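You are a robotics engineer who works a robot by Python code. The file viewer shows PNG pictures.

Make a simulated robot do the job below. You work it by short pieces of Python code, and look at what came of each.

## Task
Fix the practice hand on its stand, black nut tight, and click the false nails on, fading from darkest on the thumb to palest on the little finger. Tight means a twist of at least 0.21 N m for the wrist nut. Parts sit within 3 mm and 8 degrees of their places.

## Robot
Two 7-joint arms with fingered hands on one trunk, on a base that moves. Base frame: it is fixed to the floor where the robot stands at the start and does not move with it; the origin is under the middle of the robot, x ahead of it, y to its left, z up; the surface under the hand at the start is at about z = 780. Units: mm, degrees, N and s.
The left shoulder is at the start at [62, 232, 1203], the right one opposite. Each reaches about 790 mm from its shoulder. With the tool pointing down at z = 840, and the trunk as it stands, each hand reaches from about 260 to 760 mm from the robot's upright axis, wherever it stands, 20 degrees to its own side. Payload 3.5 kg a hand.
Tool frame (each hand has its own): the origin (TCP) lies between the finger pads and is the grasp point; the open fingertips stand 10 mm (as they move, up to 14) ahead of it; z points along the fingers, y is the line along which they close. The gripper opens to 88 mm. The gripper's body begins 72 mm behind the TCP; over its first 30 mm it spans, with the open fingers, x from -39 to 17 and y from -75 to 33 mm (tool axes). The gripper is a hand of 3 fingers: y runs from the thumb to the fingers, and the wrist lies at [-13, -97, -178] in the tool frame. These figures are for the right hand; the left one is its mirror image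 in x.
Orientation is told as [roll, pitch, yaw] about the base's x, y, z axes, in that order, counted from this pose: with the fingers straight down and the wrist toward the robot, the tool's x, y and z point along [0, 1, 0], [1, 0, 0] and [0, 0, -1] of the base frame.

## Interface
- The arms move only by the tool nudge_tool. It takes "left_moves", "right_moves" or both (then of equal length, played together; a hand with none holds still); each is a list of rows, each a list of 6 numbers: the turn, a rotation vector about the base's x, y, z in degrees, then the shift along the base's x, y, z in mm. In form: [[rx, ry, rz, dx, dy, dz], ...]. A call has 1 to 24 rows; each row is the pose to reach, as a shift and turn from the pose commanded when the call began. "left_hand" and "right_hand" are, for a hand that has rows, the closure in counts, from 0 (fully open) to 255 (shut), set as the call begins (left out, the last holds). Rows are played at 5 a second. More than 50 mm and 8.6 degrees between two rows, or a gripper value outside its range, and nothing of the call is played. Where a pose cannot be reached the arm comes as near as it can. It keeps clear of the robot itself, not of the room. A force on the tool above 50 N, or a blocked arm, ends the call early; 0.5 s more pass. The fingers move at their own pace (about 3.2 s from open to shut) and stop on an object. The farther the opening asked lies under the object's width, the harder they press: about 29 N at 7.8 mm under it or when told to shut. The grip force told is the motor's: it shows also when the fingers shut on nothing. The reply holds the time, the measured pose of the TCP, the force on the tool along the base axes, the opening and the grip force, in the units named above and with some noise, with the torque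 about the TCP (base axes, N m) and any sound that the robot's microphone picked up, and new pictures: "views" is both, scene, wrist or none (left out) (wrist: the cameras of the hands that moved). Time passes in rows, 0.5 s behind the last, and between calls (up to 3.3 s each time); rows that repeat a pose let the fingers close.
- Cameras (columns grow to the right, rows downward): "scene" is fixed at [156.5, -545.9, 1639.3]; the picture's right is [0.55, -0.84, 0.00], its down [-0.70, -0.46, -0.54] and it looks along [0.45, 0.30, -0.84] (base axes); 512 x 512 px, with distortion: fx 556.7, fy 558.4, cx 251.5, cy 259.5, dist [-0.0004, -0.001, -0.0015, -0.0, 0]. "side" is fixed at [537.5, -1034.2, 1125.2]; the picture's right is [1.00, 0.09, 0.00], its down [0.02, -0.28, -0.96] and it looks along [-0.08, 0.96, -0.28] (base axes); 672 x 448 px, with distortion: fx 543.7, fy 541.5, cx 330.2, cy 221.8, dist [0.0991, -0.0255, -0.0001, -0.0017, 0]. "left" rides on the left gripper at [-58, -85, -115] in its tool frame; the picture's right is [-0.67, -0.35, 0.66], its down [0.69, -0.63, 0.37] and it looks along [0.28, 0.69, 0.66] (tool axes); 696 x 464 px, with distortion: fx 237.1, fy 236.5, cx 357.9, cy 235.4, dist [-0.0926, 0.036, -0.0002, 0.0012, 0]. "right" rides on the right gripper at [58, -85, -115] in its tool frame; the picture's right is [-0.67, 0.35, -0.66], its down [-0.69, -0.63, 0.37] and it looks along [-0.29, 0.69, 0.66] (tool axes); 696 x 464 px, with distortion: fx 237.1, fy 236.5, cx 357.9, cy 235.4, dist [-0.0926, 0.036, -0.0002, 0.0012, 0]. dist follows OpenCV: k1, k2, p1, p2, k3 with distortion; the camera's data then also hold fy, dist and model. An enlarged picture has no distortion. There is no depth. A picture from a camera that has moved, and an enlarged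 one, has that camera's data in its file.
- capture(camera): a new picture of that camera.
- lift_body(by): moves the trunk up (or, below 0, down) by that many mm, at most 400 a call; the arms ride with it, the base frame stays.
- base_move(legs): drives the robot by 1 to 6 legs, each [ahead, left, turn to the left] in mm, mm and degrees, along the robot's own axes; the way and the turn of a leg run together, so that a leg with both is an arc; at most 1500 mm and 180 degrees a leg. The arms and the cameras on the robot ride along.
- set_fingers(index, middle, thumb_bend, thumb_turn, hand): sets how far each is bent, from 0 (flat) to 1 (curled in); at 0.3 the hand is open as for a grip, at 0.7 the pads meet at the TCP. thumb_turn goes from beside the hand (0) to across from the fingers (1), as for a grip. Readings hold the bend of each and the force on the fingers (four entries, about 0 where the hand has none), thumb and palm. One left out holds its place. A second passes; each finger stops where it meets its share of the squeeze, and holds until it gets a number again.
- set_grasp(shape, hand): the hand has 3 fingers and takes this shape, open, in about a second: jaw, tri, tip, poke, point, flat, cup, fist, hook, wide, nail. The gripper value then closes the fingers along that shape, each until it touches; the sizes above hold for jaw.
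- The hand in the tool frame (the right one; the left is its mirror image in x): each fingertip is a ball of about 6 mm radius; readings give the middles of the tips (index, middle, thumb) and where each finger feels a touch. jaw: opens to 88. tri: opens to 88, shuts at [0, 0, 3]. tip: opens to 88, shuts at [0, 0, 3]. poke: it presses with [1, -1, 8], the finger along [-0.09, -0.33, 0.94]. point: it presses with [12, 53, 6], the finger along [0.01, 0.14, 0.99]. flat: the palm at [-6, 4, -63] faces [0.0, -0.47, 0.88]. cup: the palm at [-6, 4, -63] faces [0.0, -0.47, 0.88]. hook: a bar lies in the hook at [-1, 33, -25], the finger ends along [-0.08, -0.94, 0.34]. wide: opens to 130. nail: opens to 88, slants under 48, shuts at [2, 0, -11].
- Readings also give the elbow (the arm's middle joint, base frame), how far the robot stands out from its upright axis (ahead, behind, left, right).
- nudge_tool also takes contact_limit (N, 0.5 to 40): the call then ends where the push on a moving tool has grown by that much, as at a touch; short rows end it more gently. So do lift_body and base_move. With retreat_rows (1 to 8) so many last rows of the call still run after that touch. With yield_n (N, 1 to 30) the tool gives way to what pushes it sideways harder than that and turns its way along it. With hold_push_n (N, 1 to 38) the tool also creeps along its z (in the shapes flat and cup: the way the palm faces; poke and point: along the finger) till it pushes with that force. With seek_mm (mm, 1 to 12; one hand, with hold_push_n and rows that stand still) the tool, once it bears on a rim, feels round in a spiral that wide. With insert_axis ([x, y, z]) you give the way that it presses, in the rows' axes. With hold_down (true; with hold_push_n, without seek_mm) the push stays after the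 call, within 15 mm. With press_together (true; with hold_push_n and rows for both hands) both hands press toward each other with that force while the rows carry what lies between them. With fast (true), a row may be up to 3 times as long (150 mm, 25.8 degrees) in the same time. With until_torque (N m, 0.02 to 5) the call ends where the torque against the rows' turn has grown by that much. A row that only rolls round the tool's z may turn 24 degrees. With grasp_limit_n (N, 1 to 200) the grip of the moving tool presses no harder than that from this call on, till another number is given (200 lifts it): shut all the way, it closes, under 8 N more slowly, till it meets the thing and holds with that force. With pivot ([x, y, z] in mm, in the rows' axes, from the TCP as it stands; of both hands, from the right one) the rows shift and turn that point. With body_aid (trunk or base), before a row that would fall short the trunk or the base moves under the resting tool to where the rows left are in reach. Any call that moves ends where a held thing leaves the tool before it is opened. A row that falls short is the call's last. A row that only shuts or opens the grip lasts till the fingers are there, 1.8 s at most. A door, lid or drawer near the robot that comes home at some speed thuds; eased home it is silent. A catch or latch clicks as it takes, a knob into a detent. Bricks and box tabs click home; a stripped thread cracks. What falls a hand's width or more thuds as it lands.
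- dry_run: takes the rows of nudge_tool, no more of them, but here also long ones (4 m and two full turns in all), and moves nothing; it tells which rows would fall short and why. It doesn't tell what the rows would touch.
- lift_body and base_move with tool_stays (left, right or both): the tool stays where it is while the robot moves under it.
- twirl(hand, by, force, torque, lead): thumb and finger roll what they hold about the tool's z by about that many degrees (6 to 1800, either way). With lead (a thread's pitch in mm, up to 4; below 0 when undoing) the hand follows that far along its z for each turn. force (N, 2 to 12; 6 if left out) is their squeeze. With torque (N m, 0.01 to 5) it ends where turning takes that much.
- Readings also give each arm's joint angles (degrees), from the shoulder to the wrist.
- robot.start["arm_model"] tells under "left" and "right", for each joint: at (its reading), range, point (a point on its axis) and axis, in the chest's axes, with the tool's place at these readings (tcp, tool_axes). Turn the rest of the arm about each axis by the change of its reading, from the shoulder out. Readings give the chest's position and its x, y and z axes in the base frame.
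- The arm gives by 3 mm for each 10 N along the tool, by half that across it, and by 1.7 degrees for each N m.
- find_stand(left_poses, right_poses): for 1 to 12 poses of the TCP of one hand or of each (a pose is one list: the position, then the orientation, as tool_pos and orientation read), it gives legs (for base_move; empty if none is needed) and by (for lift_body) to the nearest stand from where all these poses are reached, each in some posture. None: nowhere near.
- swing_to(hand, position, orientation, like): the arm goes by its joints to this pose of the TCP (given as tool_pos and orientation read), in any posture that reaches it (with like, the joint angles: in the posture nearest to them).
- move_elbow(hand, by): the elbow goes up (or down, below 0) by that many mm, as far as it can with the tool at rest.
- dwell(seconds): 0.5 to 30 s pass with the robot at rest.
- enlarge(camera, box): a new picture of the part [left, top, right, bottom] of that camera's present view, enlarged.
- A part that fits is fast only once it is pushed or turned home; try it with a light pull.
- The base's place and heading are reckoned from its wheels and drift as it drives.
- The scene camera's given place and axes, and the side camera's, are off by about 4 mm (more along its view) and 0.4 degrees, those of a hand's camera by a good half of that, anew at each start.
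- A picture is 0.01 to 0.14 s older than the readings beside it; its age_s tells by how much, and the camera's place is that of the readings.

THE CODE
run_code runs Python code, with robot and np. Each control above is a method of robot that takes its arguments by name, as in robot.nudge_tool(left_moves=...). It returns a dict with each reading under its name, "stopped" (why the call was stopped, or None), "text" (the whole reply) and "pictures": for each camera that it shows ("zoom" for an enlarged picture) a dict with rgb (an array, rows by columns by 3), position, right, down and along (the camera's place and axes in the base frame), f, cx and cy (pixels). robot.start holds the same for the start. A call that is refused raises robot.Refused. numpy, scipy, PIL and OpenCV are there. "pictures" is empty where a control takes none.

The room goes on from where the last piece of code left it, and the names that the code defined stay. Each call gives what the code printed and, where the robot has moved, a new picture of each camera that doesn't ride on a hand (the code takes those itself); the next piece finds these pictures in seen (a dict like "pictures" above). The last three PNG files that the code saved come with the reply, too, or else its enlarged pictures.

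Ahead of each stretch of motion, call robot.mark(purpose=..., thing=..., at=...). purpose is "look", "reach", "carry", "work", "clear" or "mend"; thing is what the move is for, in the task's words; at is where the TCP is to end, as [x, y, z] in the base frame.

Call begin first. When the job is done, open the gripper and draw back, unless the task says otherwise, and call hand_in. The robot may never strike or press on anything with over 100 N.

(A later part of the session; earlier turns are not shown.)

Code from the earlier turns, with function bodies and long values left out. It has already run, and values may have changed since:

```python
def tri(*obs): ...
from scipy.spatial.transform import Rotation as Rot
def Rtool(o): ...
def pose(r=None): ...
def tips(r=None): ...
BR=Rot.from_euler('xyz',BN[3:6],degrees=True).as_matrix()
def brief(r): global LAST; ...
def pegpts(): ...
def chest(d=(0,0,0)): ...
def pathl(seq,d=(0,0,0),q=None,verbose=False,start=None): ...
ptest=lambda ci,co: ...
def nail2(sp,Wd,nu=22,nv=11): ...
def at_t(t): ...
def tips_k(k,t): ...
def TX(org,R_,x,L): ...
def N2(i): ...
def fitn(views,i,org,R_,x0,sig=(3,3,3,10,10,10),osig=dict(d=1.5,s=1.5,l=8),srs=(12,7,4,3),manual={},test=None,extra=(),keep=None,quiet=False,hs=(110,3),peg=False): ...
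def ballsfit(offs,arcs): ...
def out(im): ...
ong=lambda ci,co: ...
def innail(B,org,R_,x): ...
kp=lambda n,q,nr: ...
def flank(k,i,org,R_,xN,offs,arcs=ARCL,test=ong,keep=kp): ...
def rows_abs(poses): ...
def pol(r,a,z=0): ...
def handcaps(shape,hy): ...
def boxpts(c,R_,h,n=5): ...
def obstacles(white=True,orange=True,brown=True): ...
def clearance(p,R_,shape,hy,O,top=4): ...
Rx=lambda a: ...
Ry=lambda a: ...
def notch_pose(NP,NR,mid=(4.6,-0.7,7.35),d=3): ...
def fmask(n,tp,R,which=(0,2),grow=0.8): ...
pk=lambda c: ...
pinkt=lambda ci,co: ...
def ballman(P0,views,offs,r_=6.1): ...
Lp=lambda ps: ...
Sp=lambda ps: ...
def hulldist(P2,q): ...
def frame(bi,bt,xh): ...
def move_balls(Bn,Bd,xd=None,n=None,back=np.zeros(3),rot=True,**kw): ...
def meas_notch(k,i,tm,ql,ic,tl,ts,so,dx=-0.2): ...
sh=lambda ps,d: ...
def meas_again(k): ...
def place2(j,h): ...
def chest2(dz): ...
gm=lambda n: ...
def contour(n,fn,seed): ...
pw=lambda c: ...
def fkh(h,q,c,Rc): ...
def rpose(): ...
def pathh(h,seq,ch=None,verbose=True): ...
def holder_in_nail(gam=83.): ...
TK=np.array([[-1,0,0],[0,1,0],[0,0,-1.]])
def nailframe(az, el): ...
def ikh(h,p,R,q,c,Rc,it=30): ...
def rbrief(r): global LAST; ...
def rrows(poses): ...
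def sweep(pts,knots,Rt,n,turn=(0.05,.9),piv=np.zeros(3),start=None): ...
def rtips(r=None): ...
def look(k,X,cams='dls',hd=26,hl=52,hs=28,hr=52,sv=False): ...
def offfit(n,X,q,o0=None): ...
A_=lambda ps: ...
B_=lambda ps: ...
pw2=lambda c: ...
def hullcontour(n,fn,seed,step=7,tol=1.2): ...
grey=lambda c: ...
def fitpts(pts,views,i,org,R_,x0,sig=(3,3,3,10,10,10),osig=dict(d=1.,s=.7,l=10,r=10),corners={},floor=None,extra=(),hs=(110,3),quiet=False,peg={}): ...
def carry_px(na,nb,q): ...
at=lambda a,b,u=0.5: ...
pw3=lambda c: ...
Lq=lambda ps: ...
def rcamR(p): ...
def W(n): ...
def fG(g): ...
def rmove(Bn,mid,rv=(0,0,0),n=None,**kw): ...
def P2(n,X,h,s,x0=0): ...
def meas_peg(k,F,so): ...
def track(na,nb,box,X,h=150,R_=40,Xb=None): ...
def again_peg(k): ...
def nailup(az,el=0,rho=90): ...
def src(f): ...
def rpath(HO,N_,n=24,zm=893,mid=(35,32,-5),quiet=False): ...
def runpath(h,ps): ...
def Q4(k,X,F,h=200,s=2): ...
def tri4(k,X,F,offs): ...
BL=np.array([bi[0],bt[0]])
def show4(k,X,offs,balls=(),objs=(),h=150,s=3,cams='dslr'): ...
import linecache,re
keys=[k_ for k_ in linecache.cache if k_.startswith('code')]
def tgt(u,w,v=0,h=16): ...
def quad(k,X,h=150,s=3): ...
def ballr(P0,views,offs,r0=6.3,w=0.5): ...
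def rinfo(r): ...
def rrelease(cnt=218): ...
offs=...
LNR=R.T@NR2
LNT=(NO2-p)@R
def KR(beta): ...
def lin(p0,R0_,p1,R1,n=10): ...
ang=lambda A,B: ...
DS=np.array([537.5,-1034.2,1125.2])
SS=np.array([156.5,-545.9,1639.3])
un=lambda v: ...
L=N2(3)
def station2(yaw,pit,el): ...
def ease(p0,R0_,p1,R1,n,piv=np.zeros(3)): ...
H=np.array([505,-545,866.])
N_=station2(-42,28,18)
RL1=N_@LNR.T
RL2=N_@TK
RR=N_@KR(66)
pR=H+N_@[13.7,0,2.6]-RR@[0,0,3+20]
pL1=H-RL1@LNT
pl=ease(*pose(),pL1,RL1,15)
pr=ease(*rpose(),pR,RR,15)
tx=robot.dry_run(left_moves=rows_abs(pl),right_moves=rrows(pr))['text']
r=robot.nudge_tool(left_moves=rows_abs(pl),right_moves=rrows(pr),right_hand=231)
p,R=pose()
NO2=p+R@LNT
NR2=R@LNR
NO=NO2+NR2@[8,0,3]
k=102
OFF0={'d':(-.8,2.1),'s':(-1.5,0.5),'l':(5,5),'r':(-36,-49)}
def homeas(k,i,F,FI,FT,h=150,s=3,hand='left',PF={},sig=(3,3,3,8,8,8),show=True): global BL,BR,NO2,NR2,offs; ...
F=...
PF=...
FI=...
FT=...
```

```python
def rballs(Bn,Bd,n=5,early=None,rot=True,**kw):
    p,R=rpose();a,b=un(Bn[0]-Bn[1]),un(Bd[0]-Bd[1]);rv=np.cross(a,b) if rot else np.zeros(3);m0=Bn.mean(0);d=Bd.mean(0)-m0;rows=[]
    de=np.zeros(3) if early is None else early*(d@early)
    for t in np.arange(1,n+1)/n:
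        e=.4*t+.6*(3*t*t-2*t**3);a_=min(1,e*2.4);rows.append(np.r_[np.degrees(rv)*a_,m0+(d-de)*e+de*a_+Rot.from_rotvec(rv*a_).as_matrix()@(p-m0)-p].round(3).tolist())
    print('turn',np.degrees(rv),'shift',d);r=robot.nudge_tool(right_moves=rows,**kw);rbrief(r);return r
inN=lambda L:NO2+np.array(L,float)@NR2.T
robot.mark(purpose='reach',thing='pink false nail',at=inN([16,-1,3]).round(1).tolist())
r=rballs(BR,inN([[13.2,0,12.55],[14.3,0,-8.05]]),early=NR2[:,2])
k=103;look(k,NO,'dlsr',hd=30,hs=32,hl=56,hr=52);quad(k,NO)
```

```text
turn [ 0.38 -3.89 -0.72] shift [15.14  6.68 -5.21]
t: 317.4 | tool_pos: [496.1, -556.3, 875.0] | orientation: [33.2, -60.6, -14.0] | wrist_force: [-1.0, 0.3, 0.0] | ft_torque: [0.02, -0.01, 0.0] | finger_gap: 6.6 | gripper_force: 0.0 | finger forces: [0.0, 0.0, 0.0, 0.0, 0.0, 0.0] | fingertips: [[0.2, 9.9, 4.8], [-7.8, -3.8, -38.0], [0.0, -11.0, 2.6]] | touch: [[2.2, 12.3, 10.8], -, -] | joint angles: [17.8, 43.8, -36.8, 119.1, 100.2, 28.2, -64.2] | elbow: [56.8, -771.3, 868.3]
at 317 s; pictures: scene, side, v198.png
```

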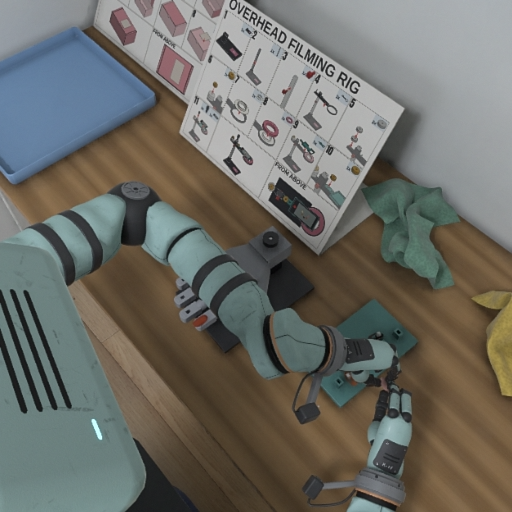

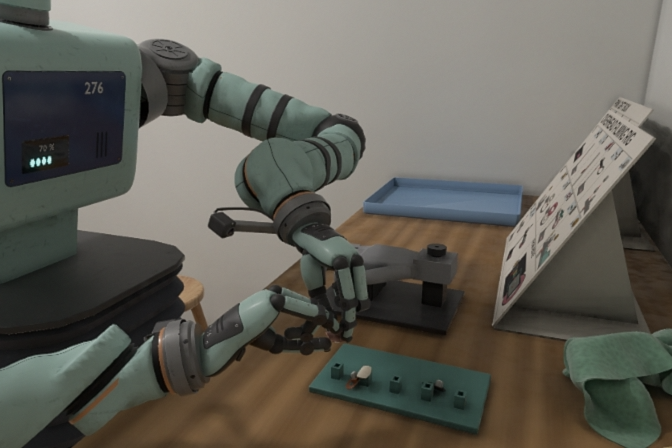

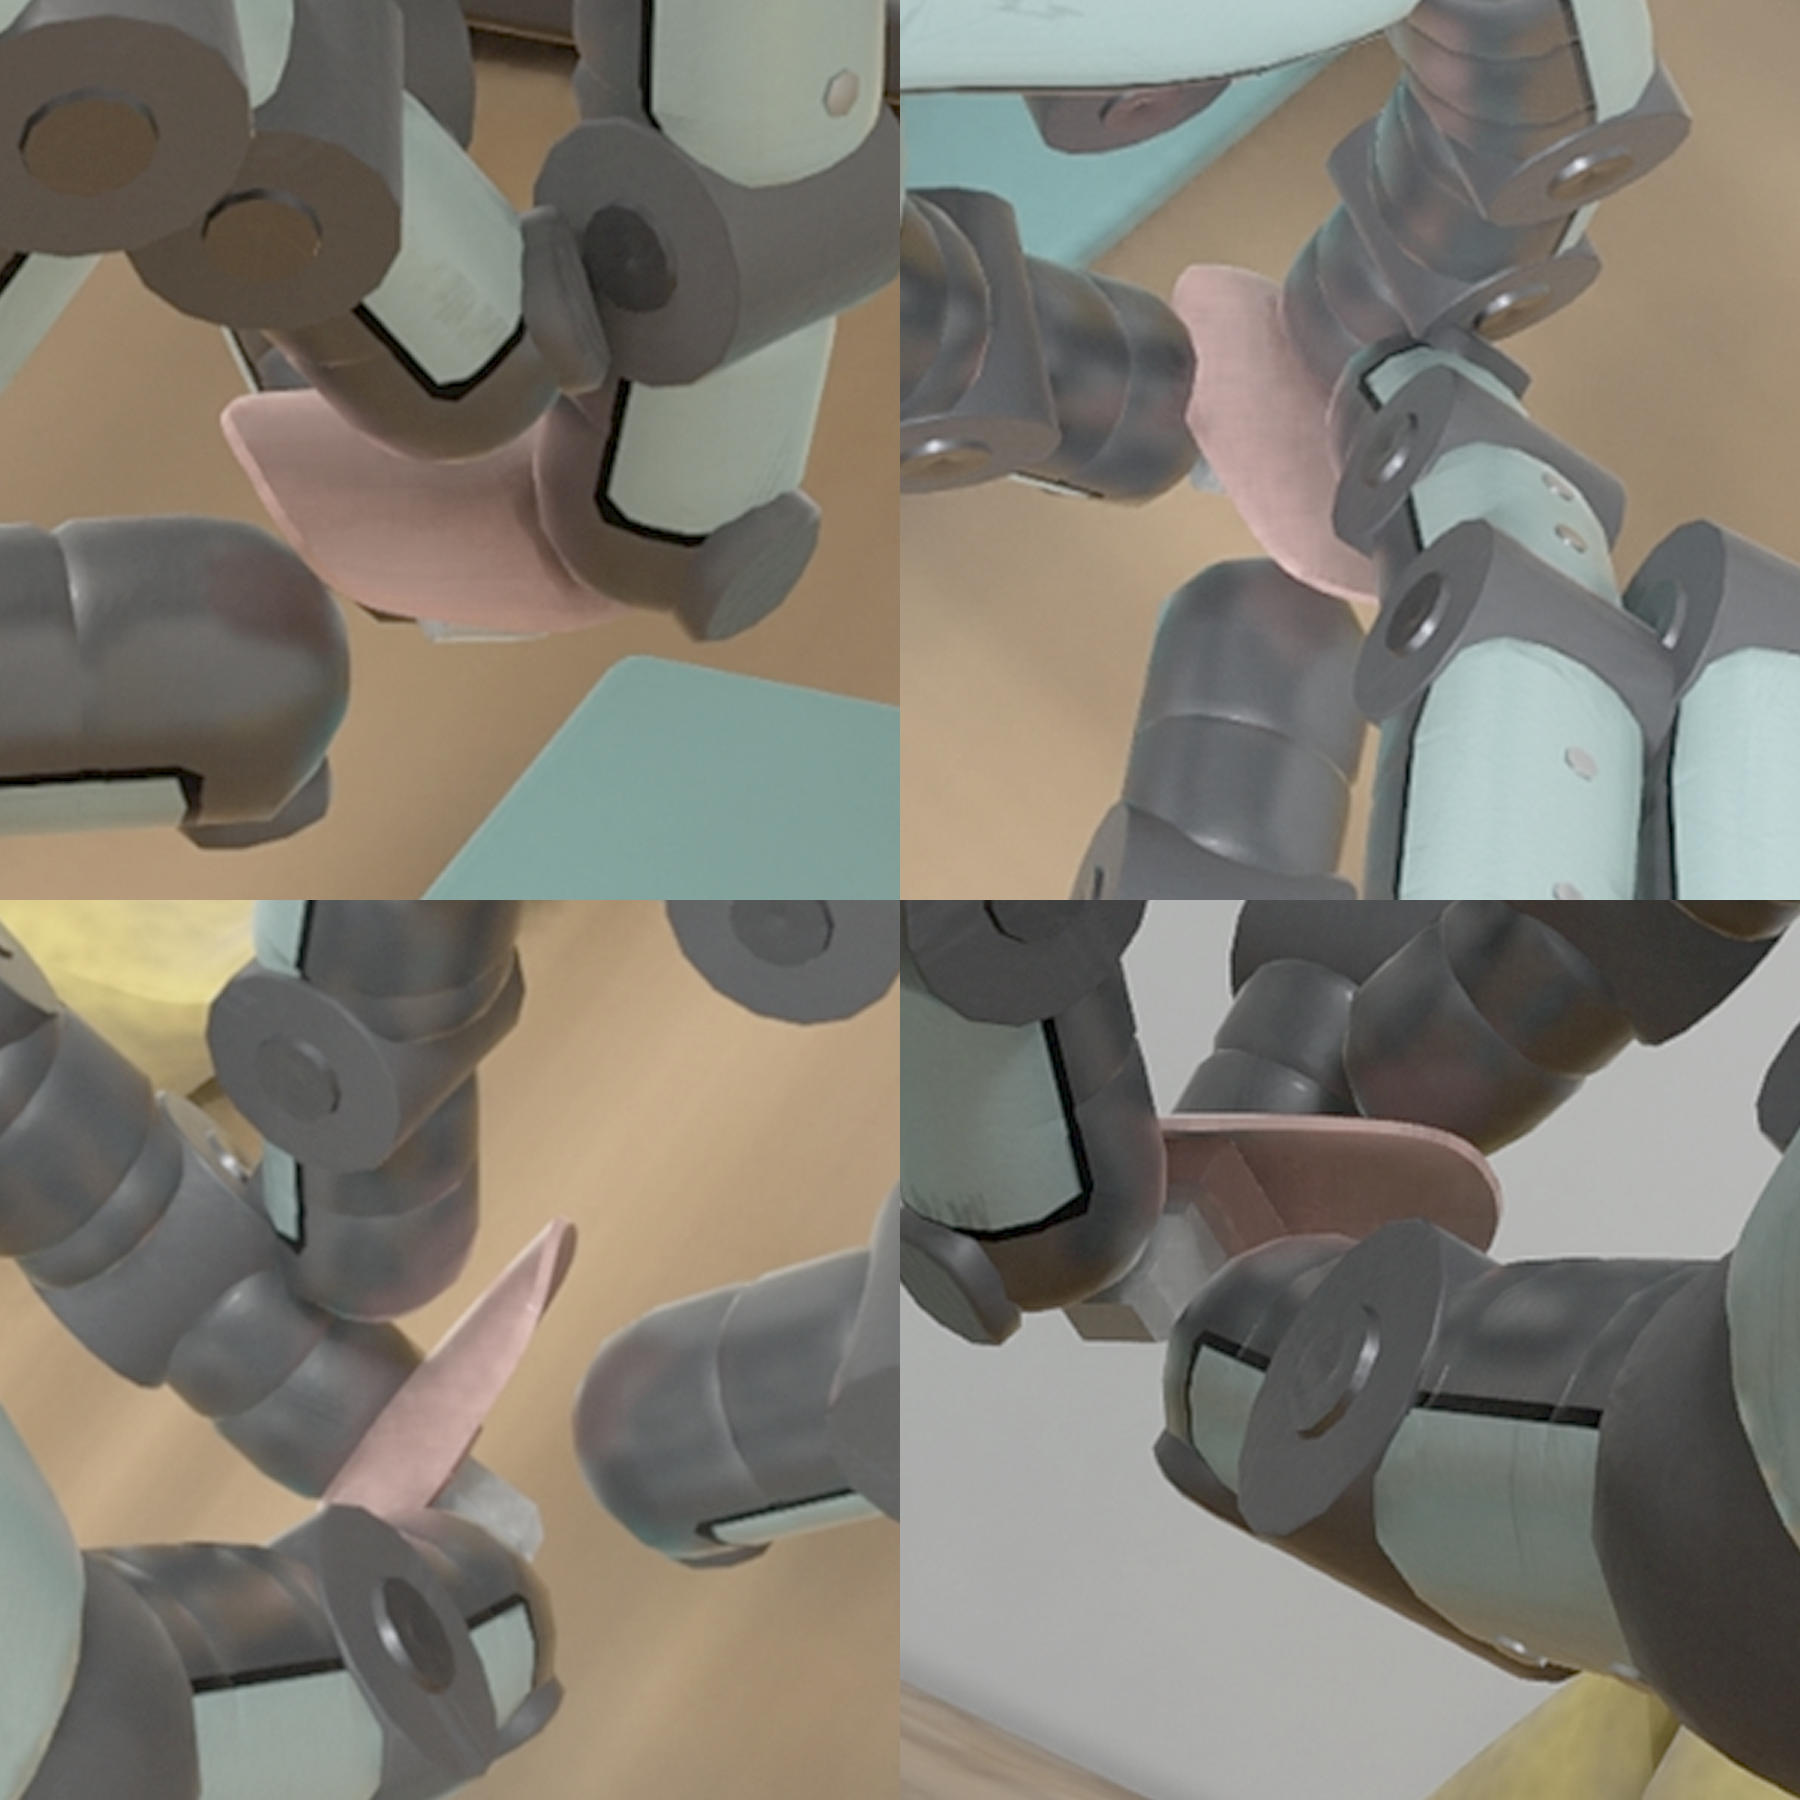

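```python
F=dict(d=[(220,415),(233,398),(290,390),(255,485),(295,545),(345,592),(425,618),(545,632),(605,622)],
s=[(1203,264),(1178,278),(1172,303),(1253,273),(1278,288),(1355,602),(1303,586),(1258,546),(1223,493),(1193,433)],
l=[(563,1219),(576,1235),(570,1270),(543,1320),(488,1410),(323,1500),(368,1430),(428,1355),(488,1285),(538,1238)],
r=[(1200,1113),(1300,1114),(1400,1119),(1450,1135),(1490,1170),(1502,1205),(1493,1245)])
PF=dict(r=[(1068,1312),(1082,1338),(1155,1342)],l=[(535,1504),(544,1535),(533,1560),(478,1462)],d=[(430,641),(505,640)])
FI=dict(d=[(340,410),(390,447),(445,462),(505,448),(545,420)],s=[(1326,430),(1333,385),(1360,350)],l=[(310,1303),(350,1319),(395,1320),(440,1293),(472,1250)],r=[(1355,995),(1343,1045),(1355,1098)])
FT=dict(d=[(240,520),(290,547),(335,600),(350,670),(335,735),(300,785)],s=[(1160,605),(1200,570),(1250,557),(1345,603)],l=[(640,1315),(600,1348),(574,1410),(583,1470),(620,1525),(665,1555)],r=[(1170,1335),(1200,1287),(1245,1250),(1290,1234),(1340,1236)])
OFF0.update(r=(-2,-52),l=(-4,4))
homeas(k,3,F,FI,FT,hand='right',PF=PF,sig=(2,2,2,3,3,3))
```

```text
nail [-0.33  0.15 -0.05  0.26  0.01 -0.39] peg tip [-0.33  0.18 -6.05] cost 12.1 {'d103_n': [-0.6, 2.2], 's103_n': [-1.8, 1.0], 'l103_n': [-5.0, 2.6], 'r103_n': [-9.1, -64.6]}
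(np.float64(5.8), np.float64(0.51)) (np.float64(6.72), np.float64(0.47)) 
balls in nail [[12.77 -0.15 11.84]
 [13.48  0.57 -9.08]] 
read [[12.31  1.07 14.3 ]
 [13.7   1.44 -6.67]]
balls in tool [[  1.29   7.51   3.88]
 [  0.95 -13.38   2.44]]
nail in left tool [-2.75 -2.43  6.53] [-47.5  -13.5   -3.66]
nail in right tool [ 5.36 -4.78 15.52] [-2.42 -1.96 -6.3 ]
at 317 s; pictures: v199.png
```

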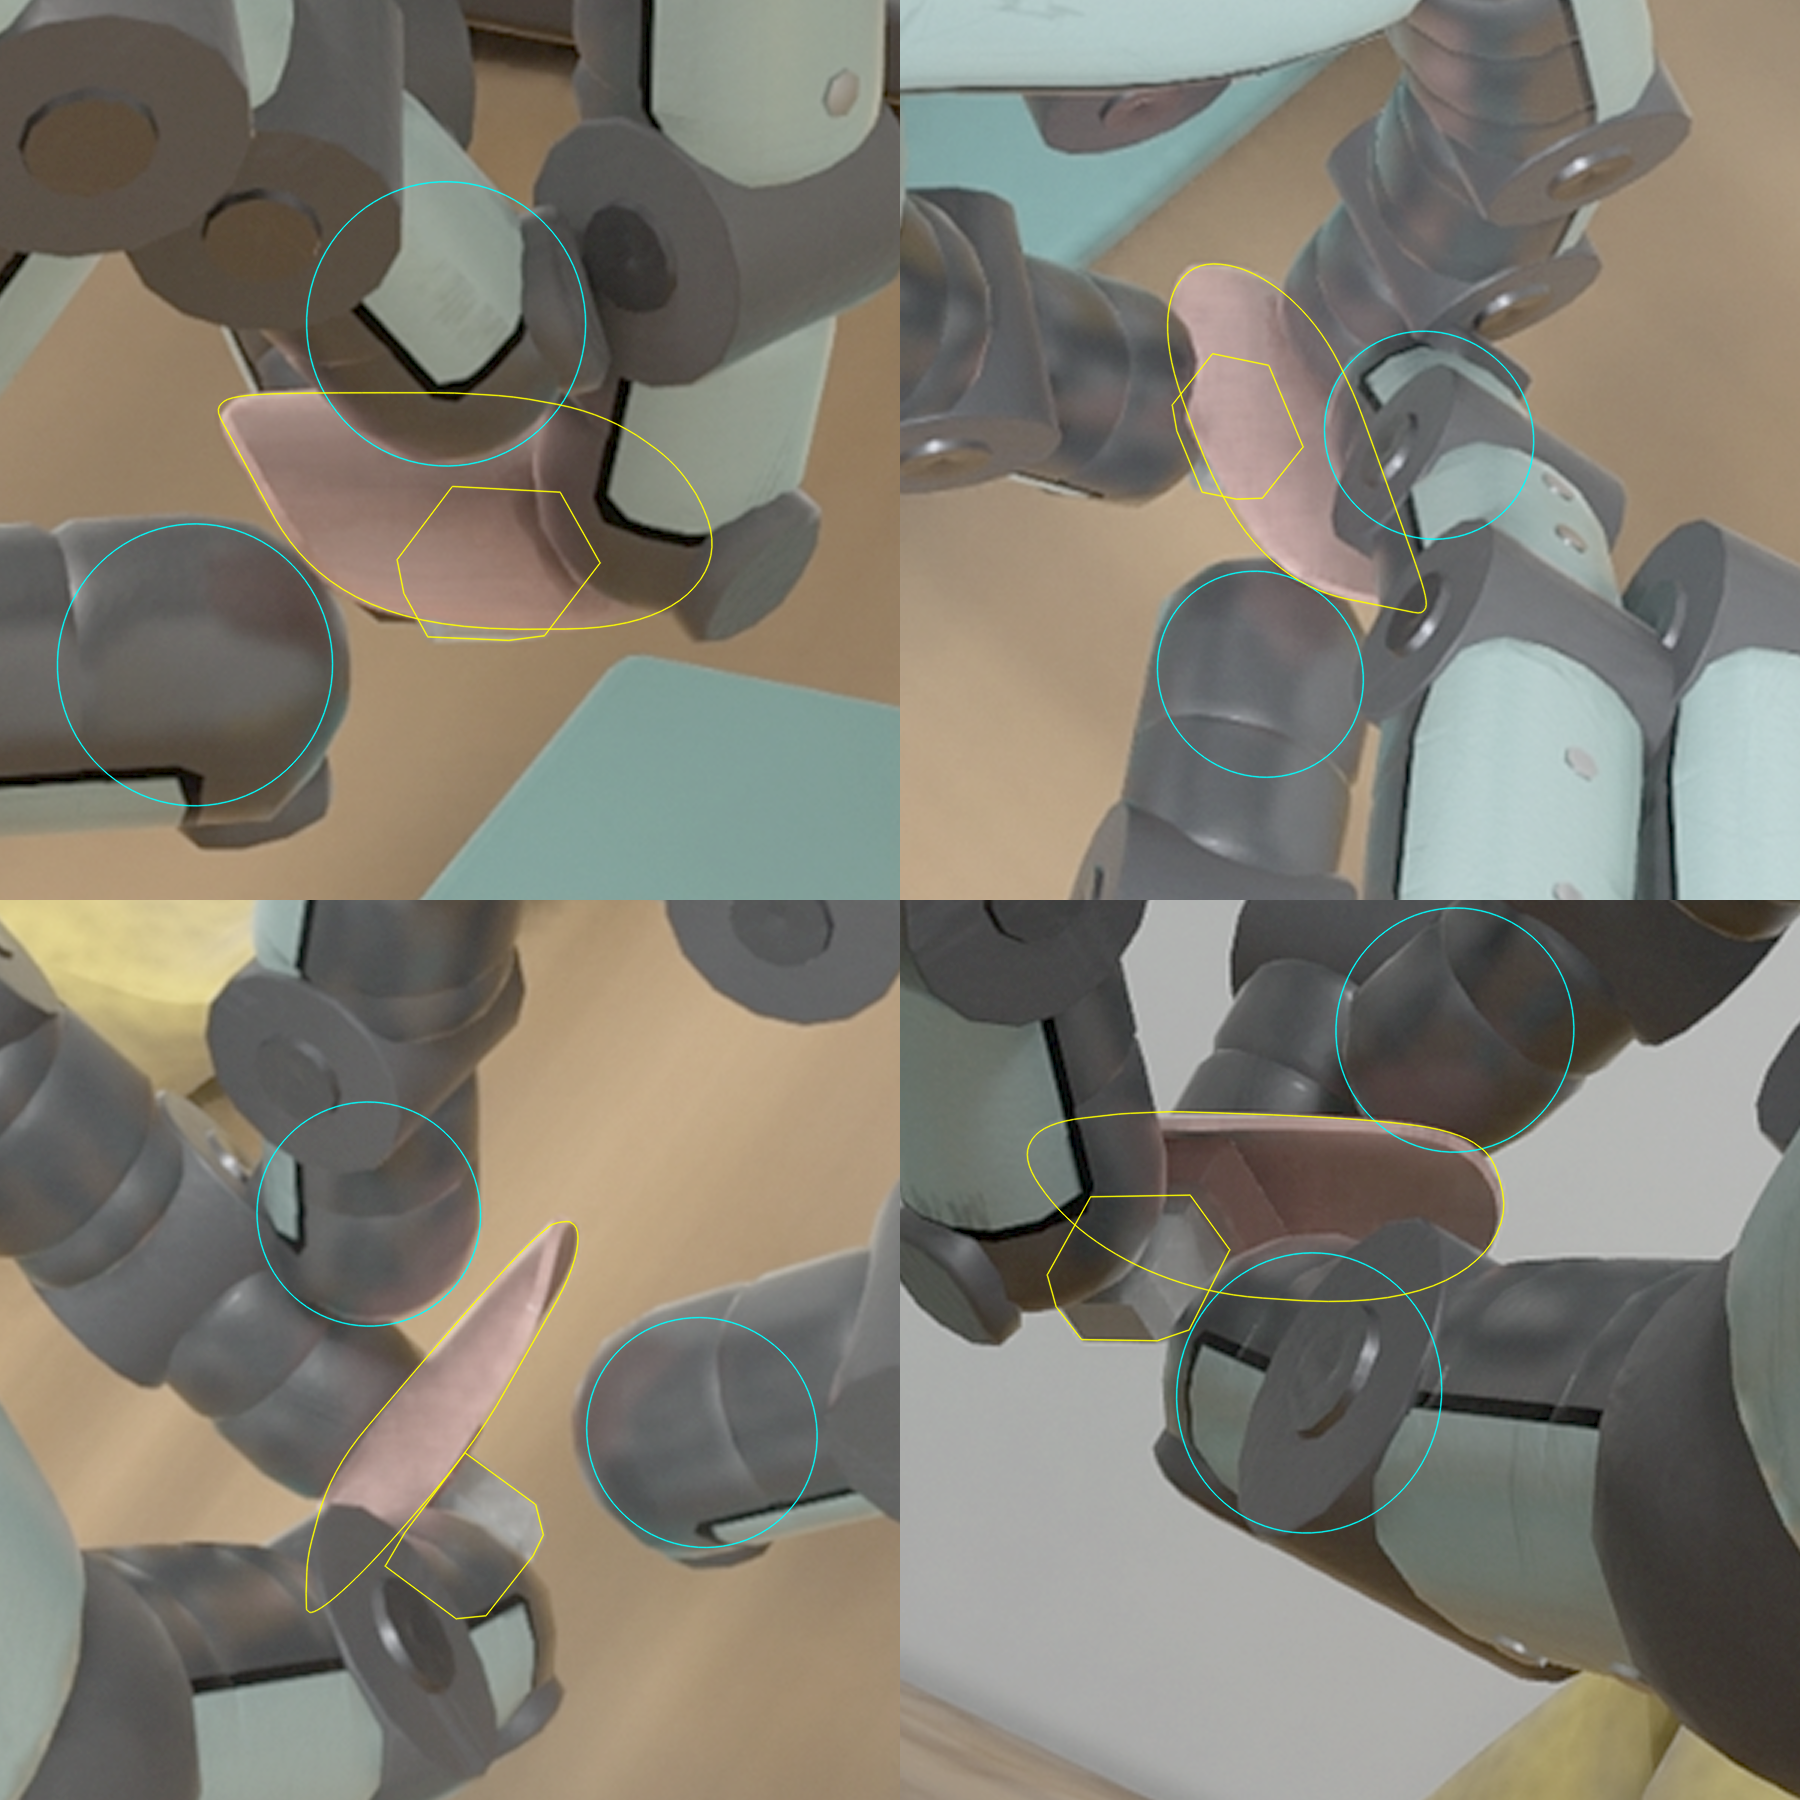

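```python
d_=NR2@[0.6,-0.1,1.0]
r=robot.nudge_tool(right_moves=[[0,0,0,*d_.round(3).tolist()]]*3,right_hand=255,grasp_limit_n=3);rbrief(r);brief(r)
k=104;look(k,NO,'dlsr',hd=30,hs=32,hl=56,hr=52);quad(k,NO)
```

```text
t: 318.4 | tool_pos: [494.6, -557.3, 877.3] | orientation: [33.2, -60.6, -14.1] | wrist_force: [0.2, -0.2, 1.2] | mean force: [-0.33, -0.16, 0.29] | ft_torque: [0.01, 0.03, 0.01] | finger_gap: 0.0 | gripper_force: 3.5 | finger forces: [4.9, 0.0, 0.0, 0.0, 4.3, 0.0] | fingertips: [[1.1, 2.9, 3.4], [-7.7, -2.7, -43.5], [0.1, -8.8, 3.0]] | touch: [[1.4, -1.3, 3.8], -, [-0.3, -4.0, 3.1]] | joint angles: [17.9, 43.9, -36.8, 119.2, 100.5, 28.3, -64.4] | elbow: [57.3, -771.3, 866.5]
t: 318.4 | tool_pos: [506.7, -543.7, 871.5] | orientation: [-7.2, -20.7, -42.8] | wrist_force: [-1.1, 0.4, -1.0] | mean force: [-0.16, 0.43, -0.24] | ft_torque: [-0.01, 0.03, -0.03] | finger_gap: 7.7 | gripper_force: 2.8 | finger forces: [1.4, 0.1, 0.0, 0.1, 2.7, 0.1] | fingertips: [[-0.6, 7.0, 3.9], [7.6, -3.0, -44.7], [0.8, -9.0, 2.3]] | touch: [[-2.0, 3.7, 4.4], -, [0.0, -5.1, 1.6]] | joint angles: [76.8, 31.0, -71.4, 108.8, 38.5, -74.5, 98.4] | right joints allow a turn about the tool's z of: [240.0, -170.0]
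at 318 s; pictures: scene, side, v200.png
```

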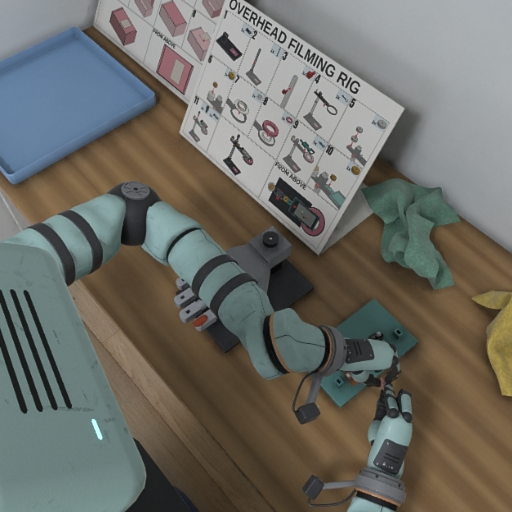

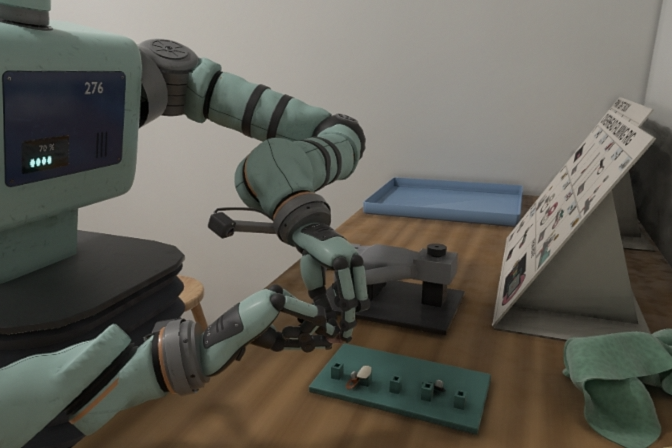

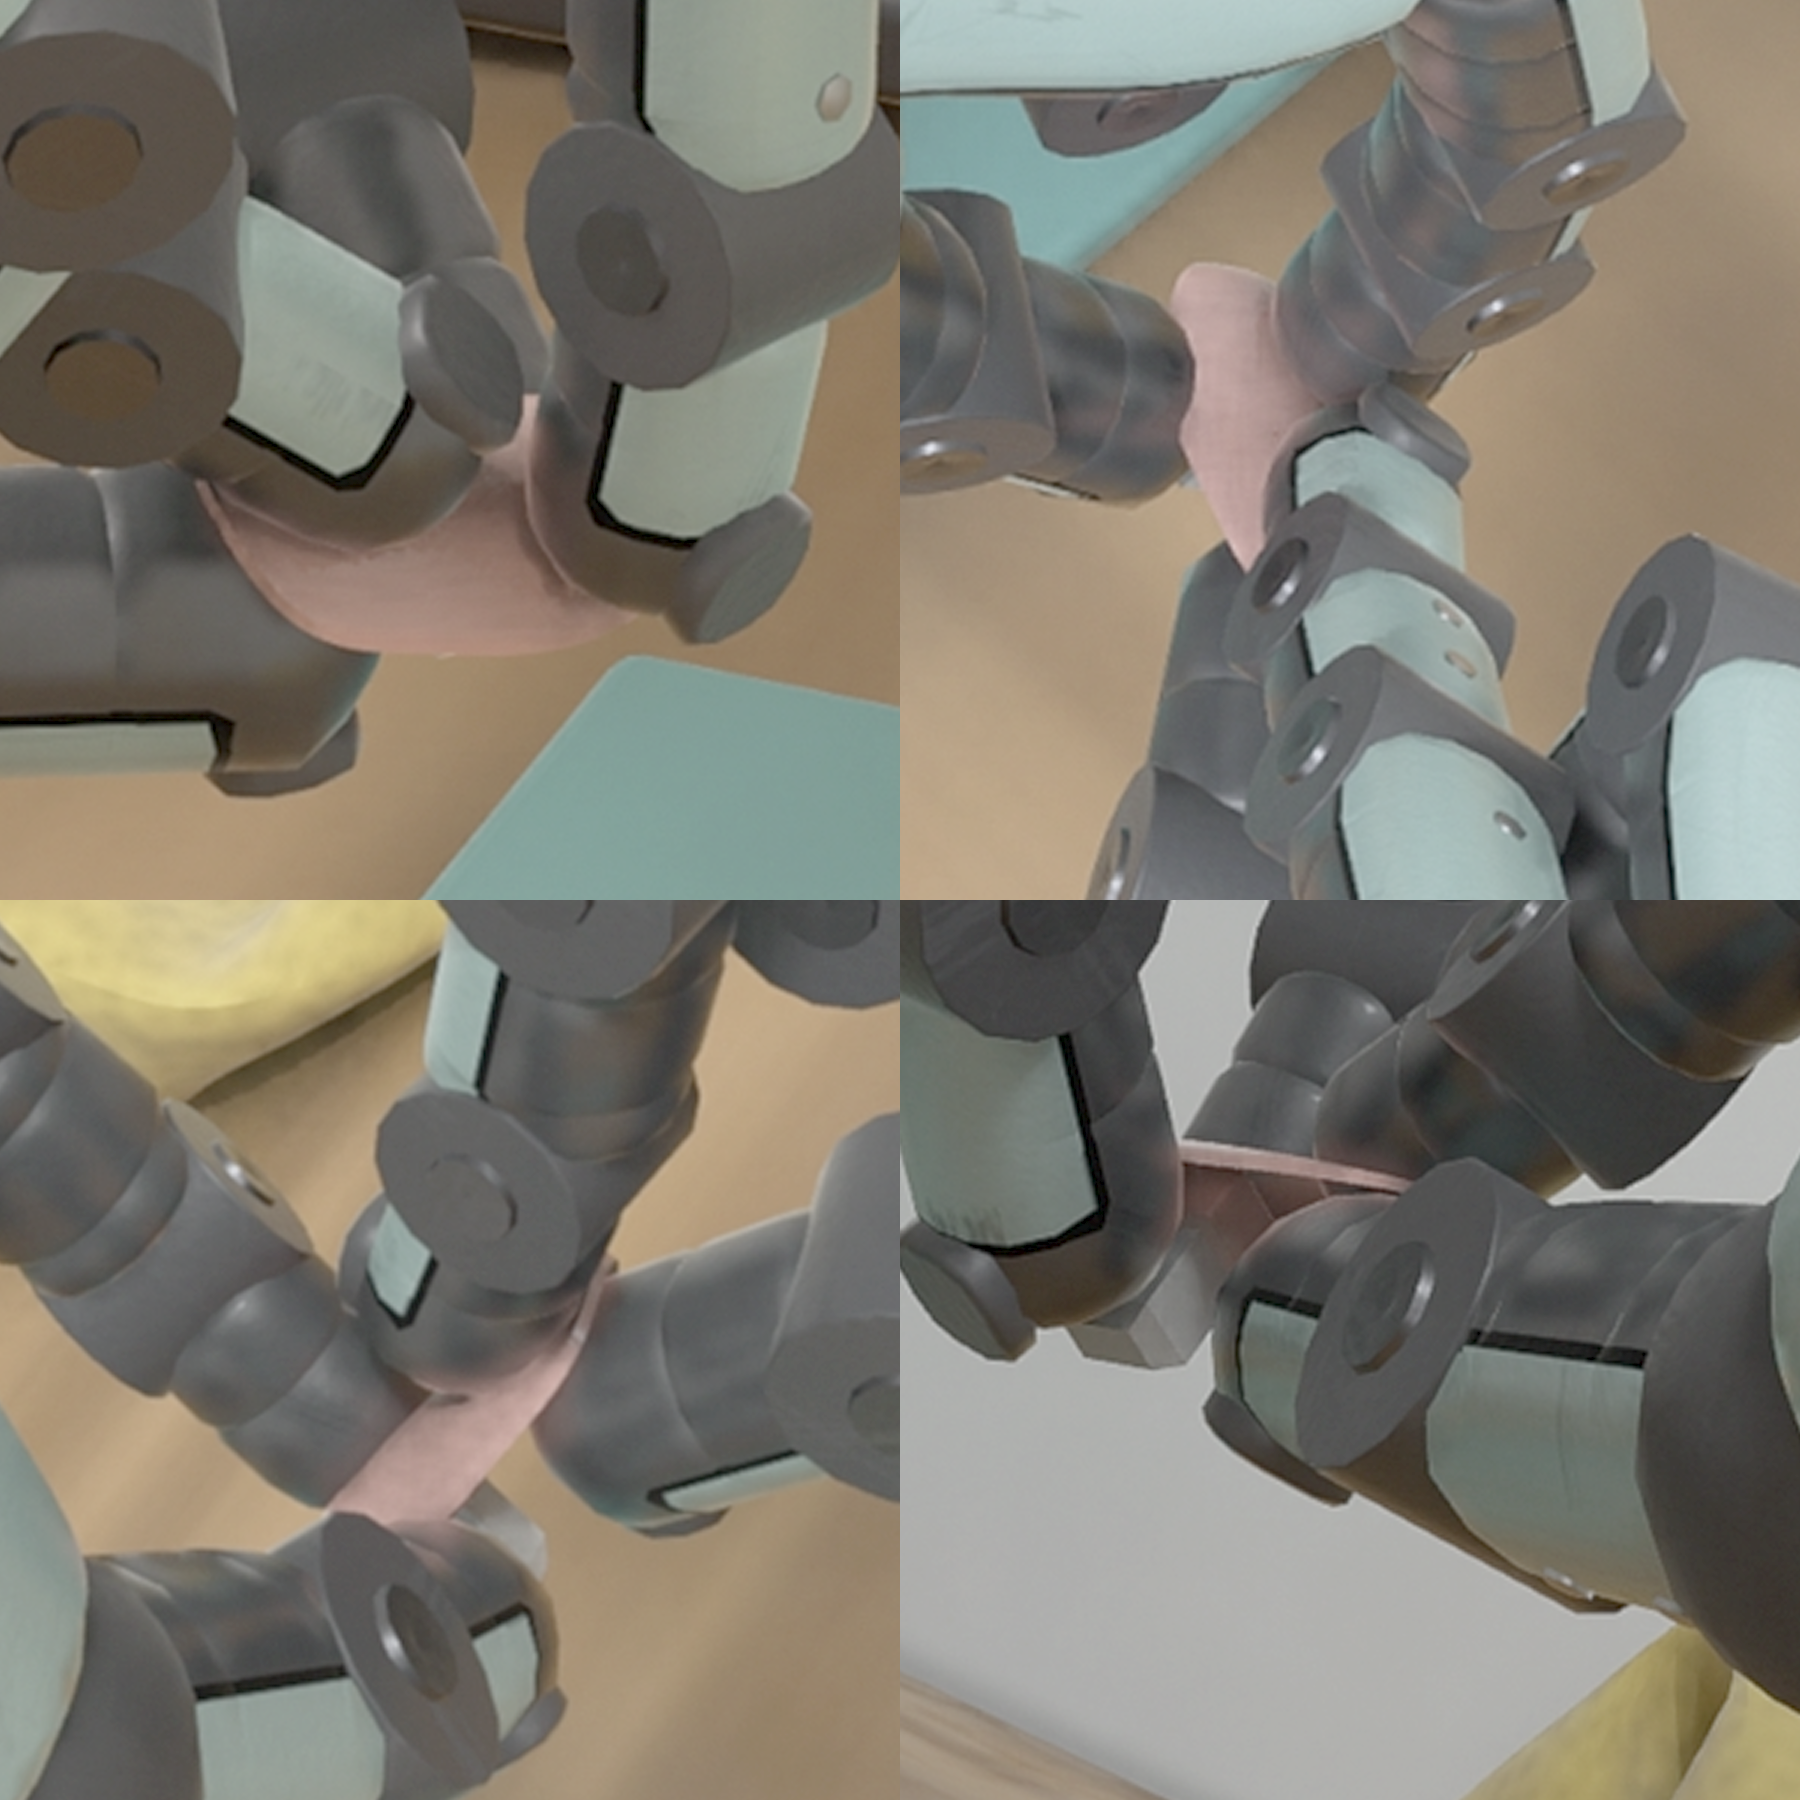

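```python
robot.mark(purpose='mend',thing='pink false nail',at=inN([0,0,7]).round(1).tolist())
r=robot.nudge_tool(left_moves=[[0]*6],left_hand=186);brief(r);rinfo(r)
NO=inN([4,0,2])
k=105;look(k,NO,'dlsr',hd=30,hs=32,hl=56,hr=52);quad(k,NO,200,2)
```

```text
t: 319.9 | tool_pos: [506.8, -543.7, 871.7] | orientation: [-7.2, -20.7, -42.7] | wrist_force: [-0.1, 0.2, 0.2] | mean force: [-0.14, -0.03, -0.23] | ft_torque: [-0.03, 0.0, 0.0] | finger_gap: 24.9 | gripper_force: 0.0 | finger forces: [0.1, 0.0, 0.0, 0.0, 0.0, 0.1] | fingertips: [[-0.3, 17.6, 3.5], [7.5, -3.2, -41.2], [-0.2, -18.0, 1.8]] | joint angles: [76.8, 31.0, -71.4, 108.8, 38.5, -74.5, 98.4]
['right_tool_pos: [494.6, -557.2, 877.1]', 'right_orientation: [33.2, -60.6, -14.0]', 'right_finger_gap: 0.0', 'right_finger forces: [4.1, 0.0, 0.1, 0.1, 4.2, 0.0]', 'right_fingertips: [[0.7, 2.6, 3.3], [-8.5, -3.4, -43.8], [0.1, -8.8, 3.0]]', 'right_touch: [[0.6, -1.0, 4.4], -, [-0.2, -4.2, 3.6]]']
at 320 s; pictures: scene, side, v201.png
```

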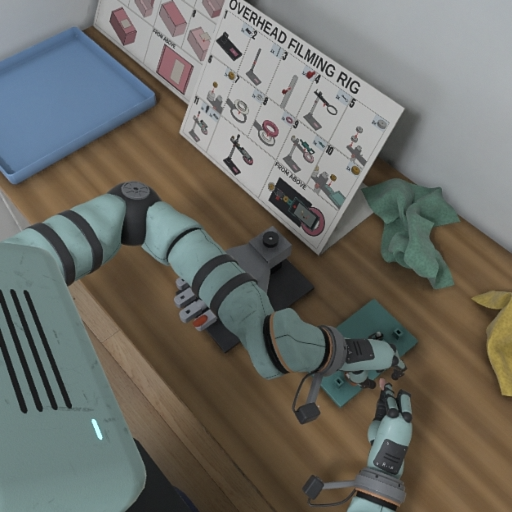

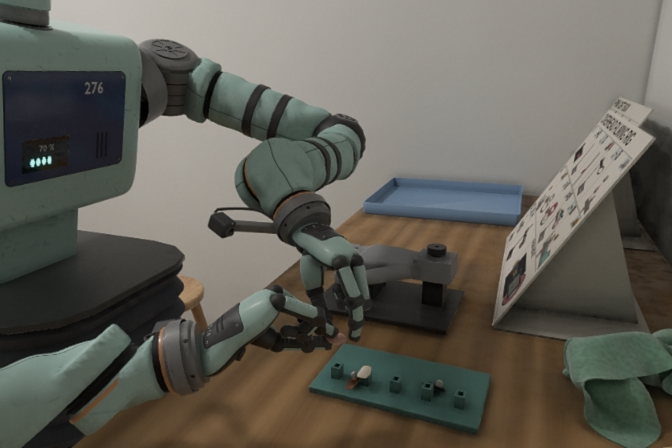

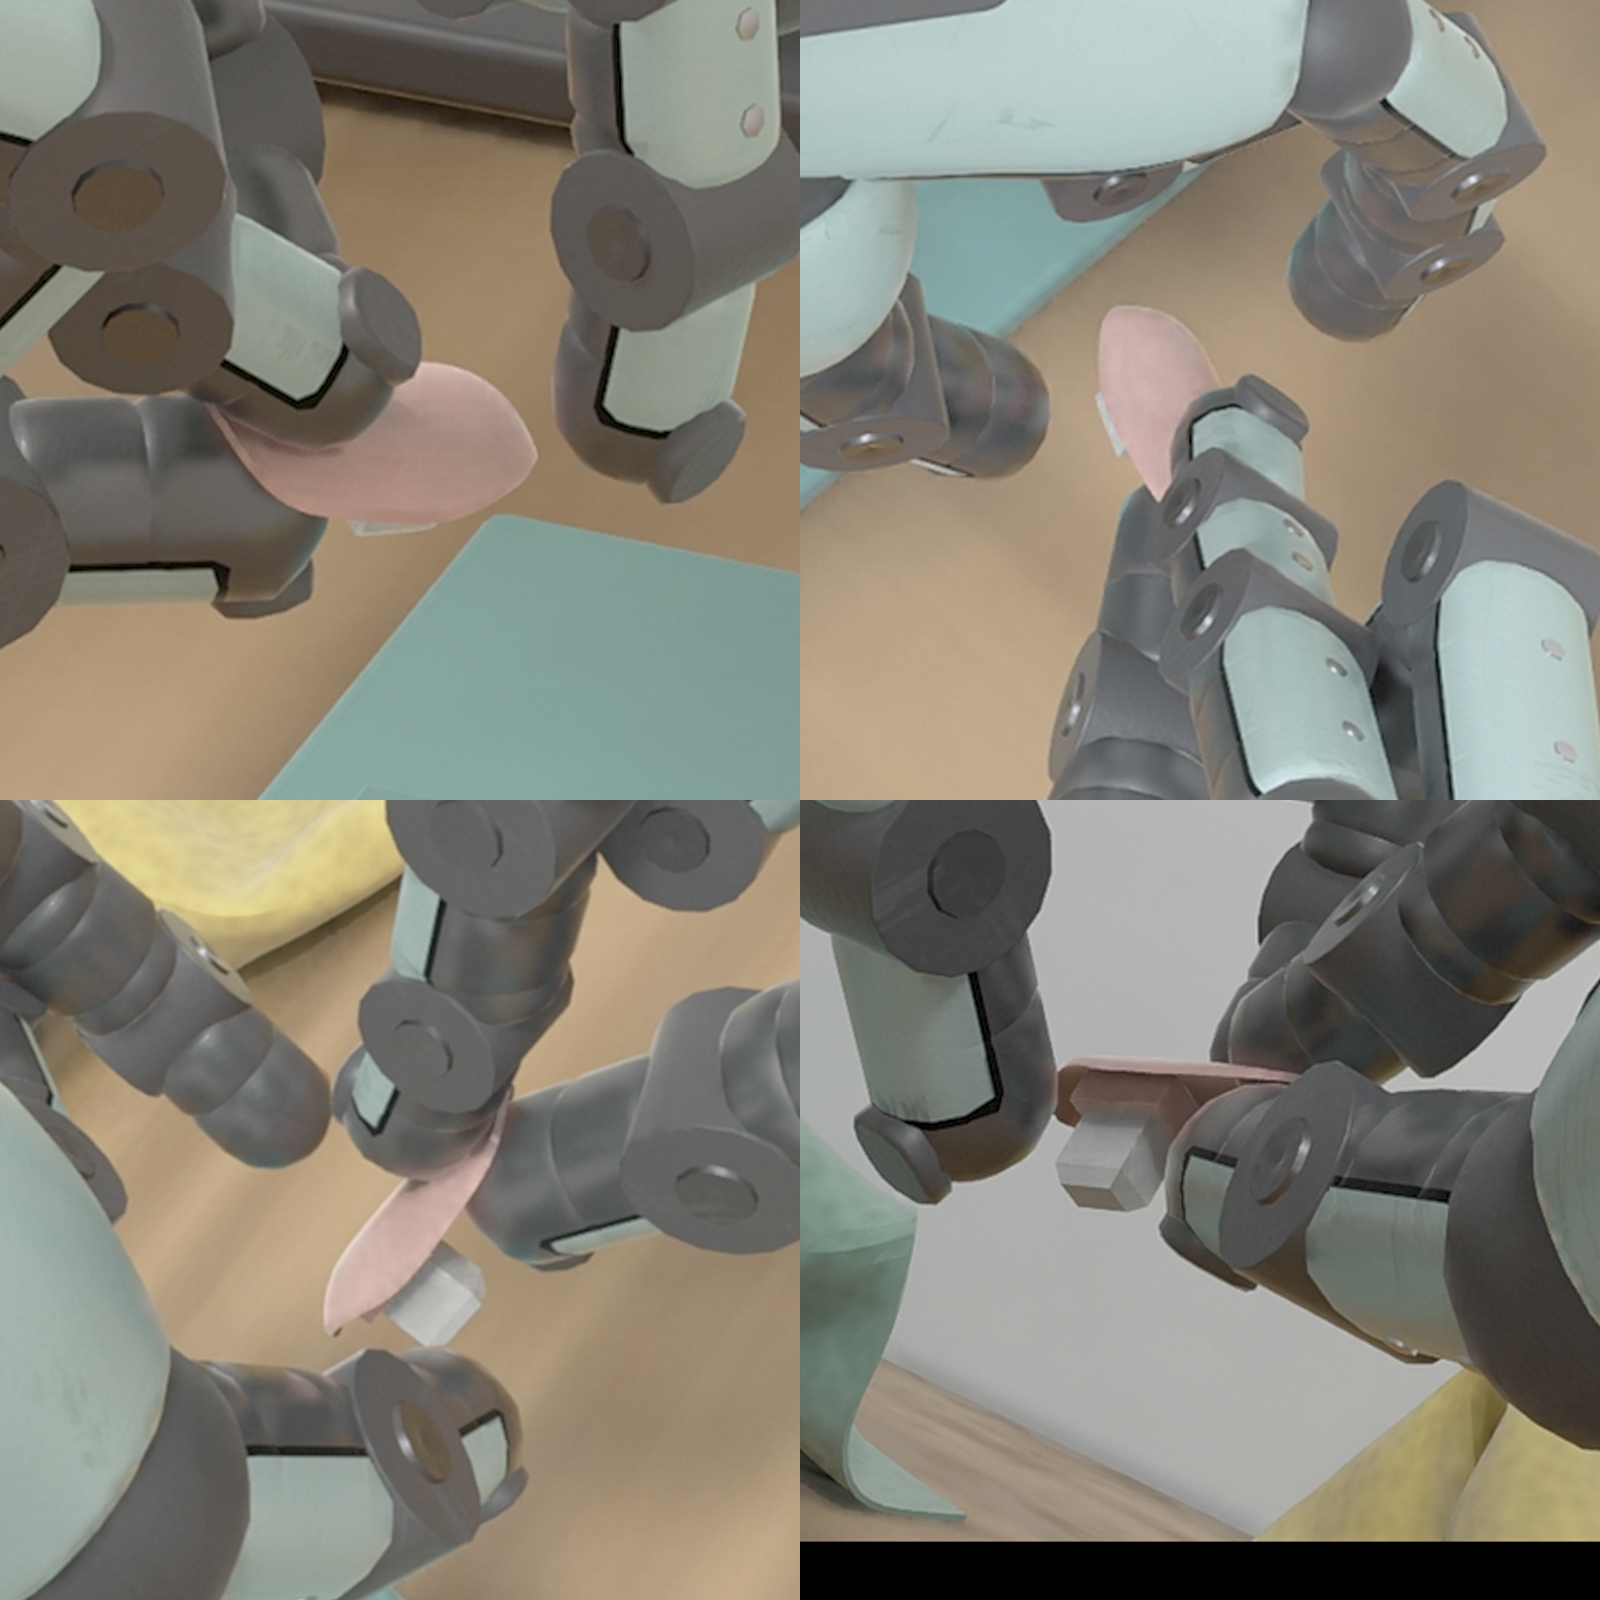

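```python
F=dict(d=[(430,363),(470,372),(505,398),(528,435),(537,457),(525,482),(480,505),(420,522),(350,520),(300,510),(270,490),(240,455),(215,412)],
s=[(1120,305),(1103,318),(1099,350),(1102,390),(1130,455),(1155,495),(1160,311),(1190,330),(1212,365)],
l=[(400,1187),(370,1225),(340,1268),(324,1305),(328,1332),(345,1330),(440,1240),(470,1195),(495,1155)],
r=[(1058,1075),(1075,1060),(1130,1057),(1200,1060),(1290,1072),(1057,1110)])
PF=dict(r=[(1057,1160),(1058,1185),(1078,1206),(1120,1210),(1143,1206),(1165,1175)],l=[(395,1318),(432,1345),(450,1340),(482,1305),(485,1288),(475,1266)],d=[(358,535),(430,531)],s=[(1096,397),(1115,455)])
FI=dict(d=[(553,385),(558,430),(585,466),(630,481)],s=[(1287,270),(1295,305),(1325,335),(1360,341),(1390,328)],l=[(322,1085),(331,1115),(318,1148),(285,1167),(250,1165)])
FT=dict(s=[(1030,360),(1048,390),(1048,430),(1030,462),(1000,478)],l=[(440,1346),(480,1358),(512,1392),(523,1425)],r=[(1055,1110),(1040,1145),(1005,1172),(965,1182)])
homeas(k,3,F,FI,FT,200,2,PF=PF)
print('right balls read',(rtips()[[0,2]]-NO2)@NR2)
```

```text
nail [-0.2  -0.15 -2.19 -0.75  2.37  0.83] peg tip [-0.45 -0.23 -8.18] cost 34.7 {'d105_n': [-1.0, 2.3], 's105_n': [-1.7, 0.2], 'l105_n': [-2.1, 3.1], 'r105_n': [0.2, -57.1]}
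(np.float64(5.62), np.float64(0.65)) (np.float64(6.44), np.float64(0.21)) 
balls in nail [[ -1.73  10.55  17.78]
 [ -1.37 -14.12  -7.84]] 
read [[ -2.12  12.58  17.8 ]
 [ -2.42 -12.35  -7.66]]
balls in tool [[ -0.01  16.24   4.44]
 [ -0.61 -19.29   2.91]]
nail in left tool [-2.77 -4.03  7.92] [-48.24 -10.9   -3.92]
nail in right tool [ 5.5  -8.19 18.  ] [-3.06  0.47 -5.51]
right balls read [[15.41 -0.69 10.86]
 [15.94  0.4  -0.5 ]]
at 320 s; pictures: v202.png
```

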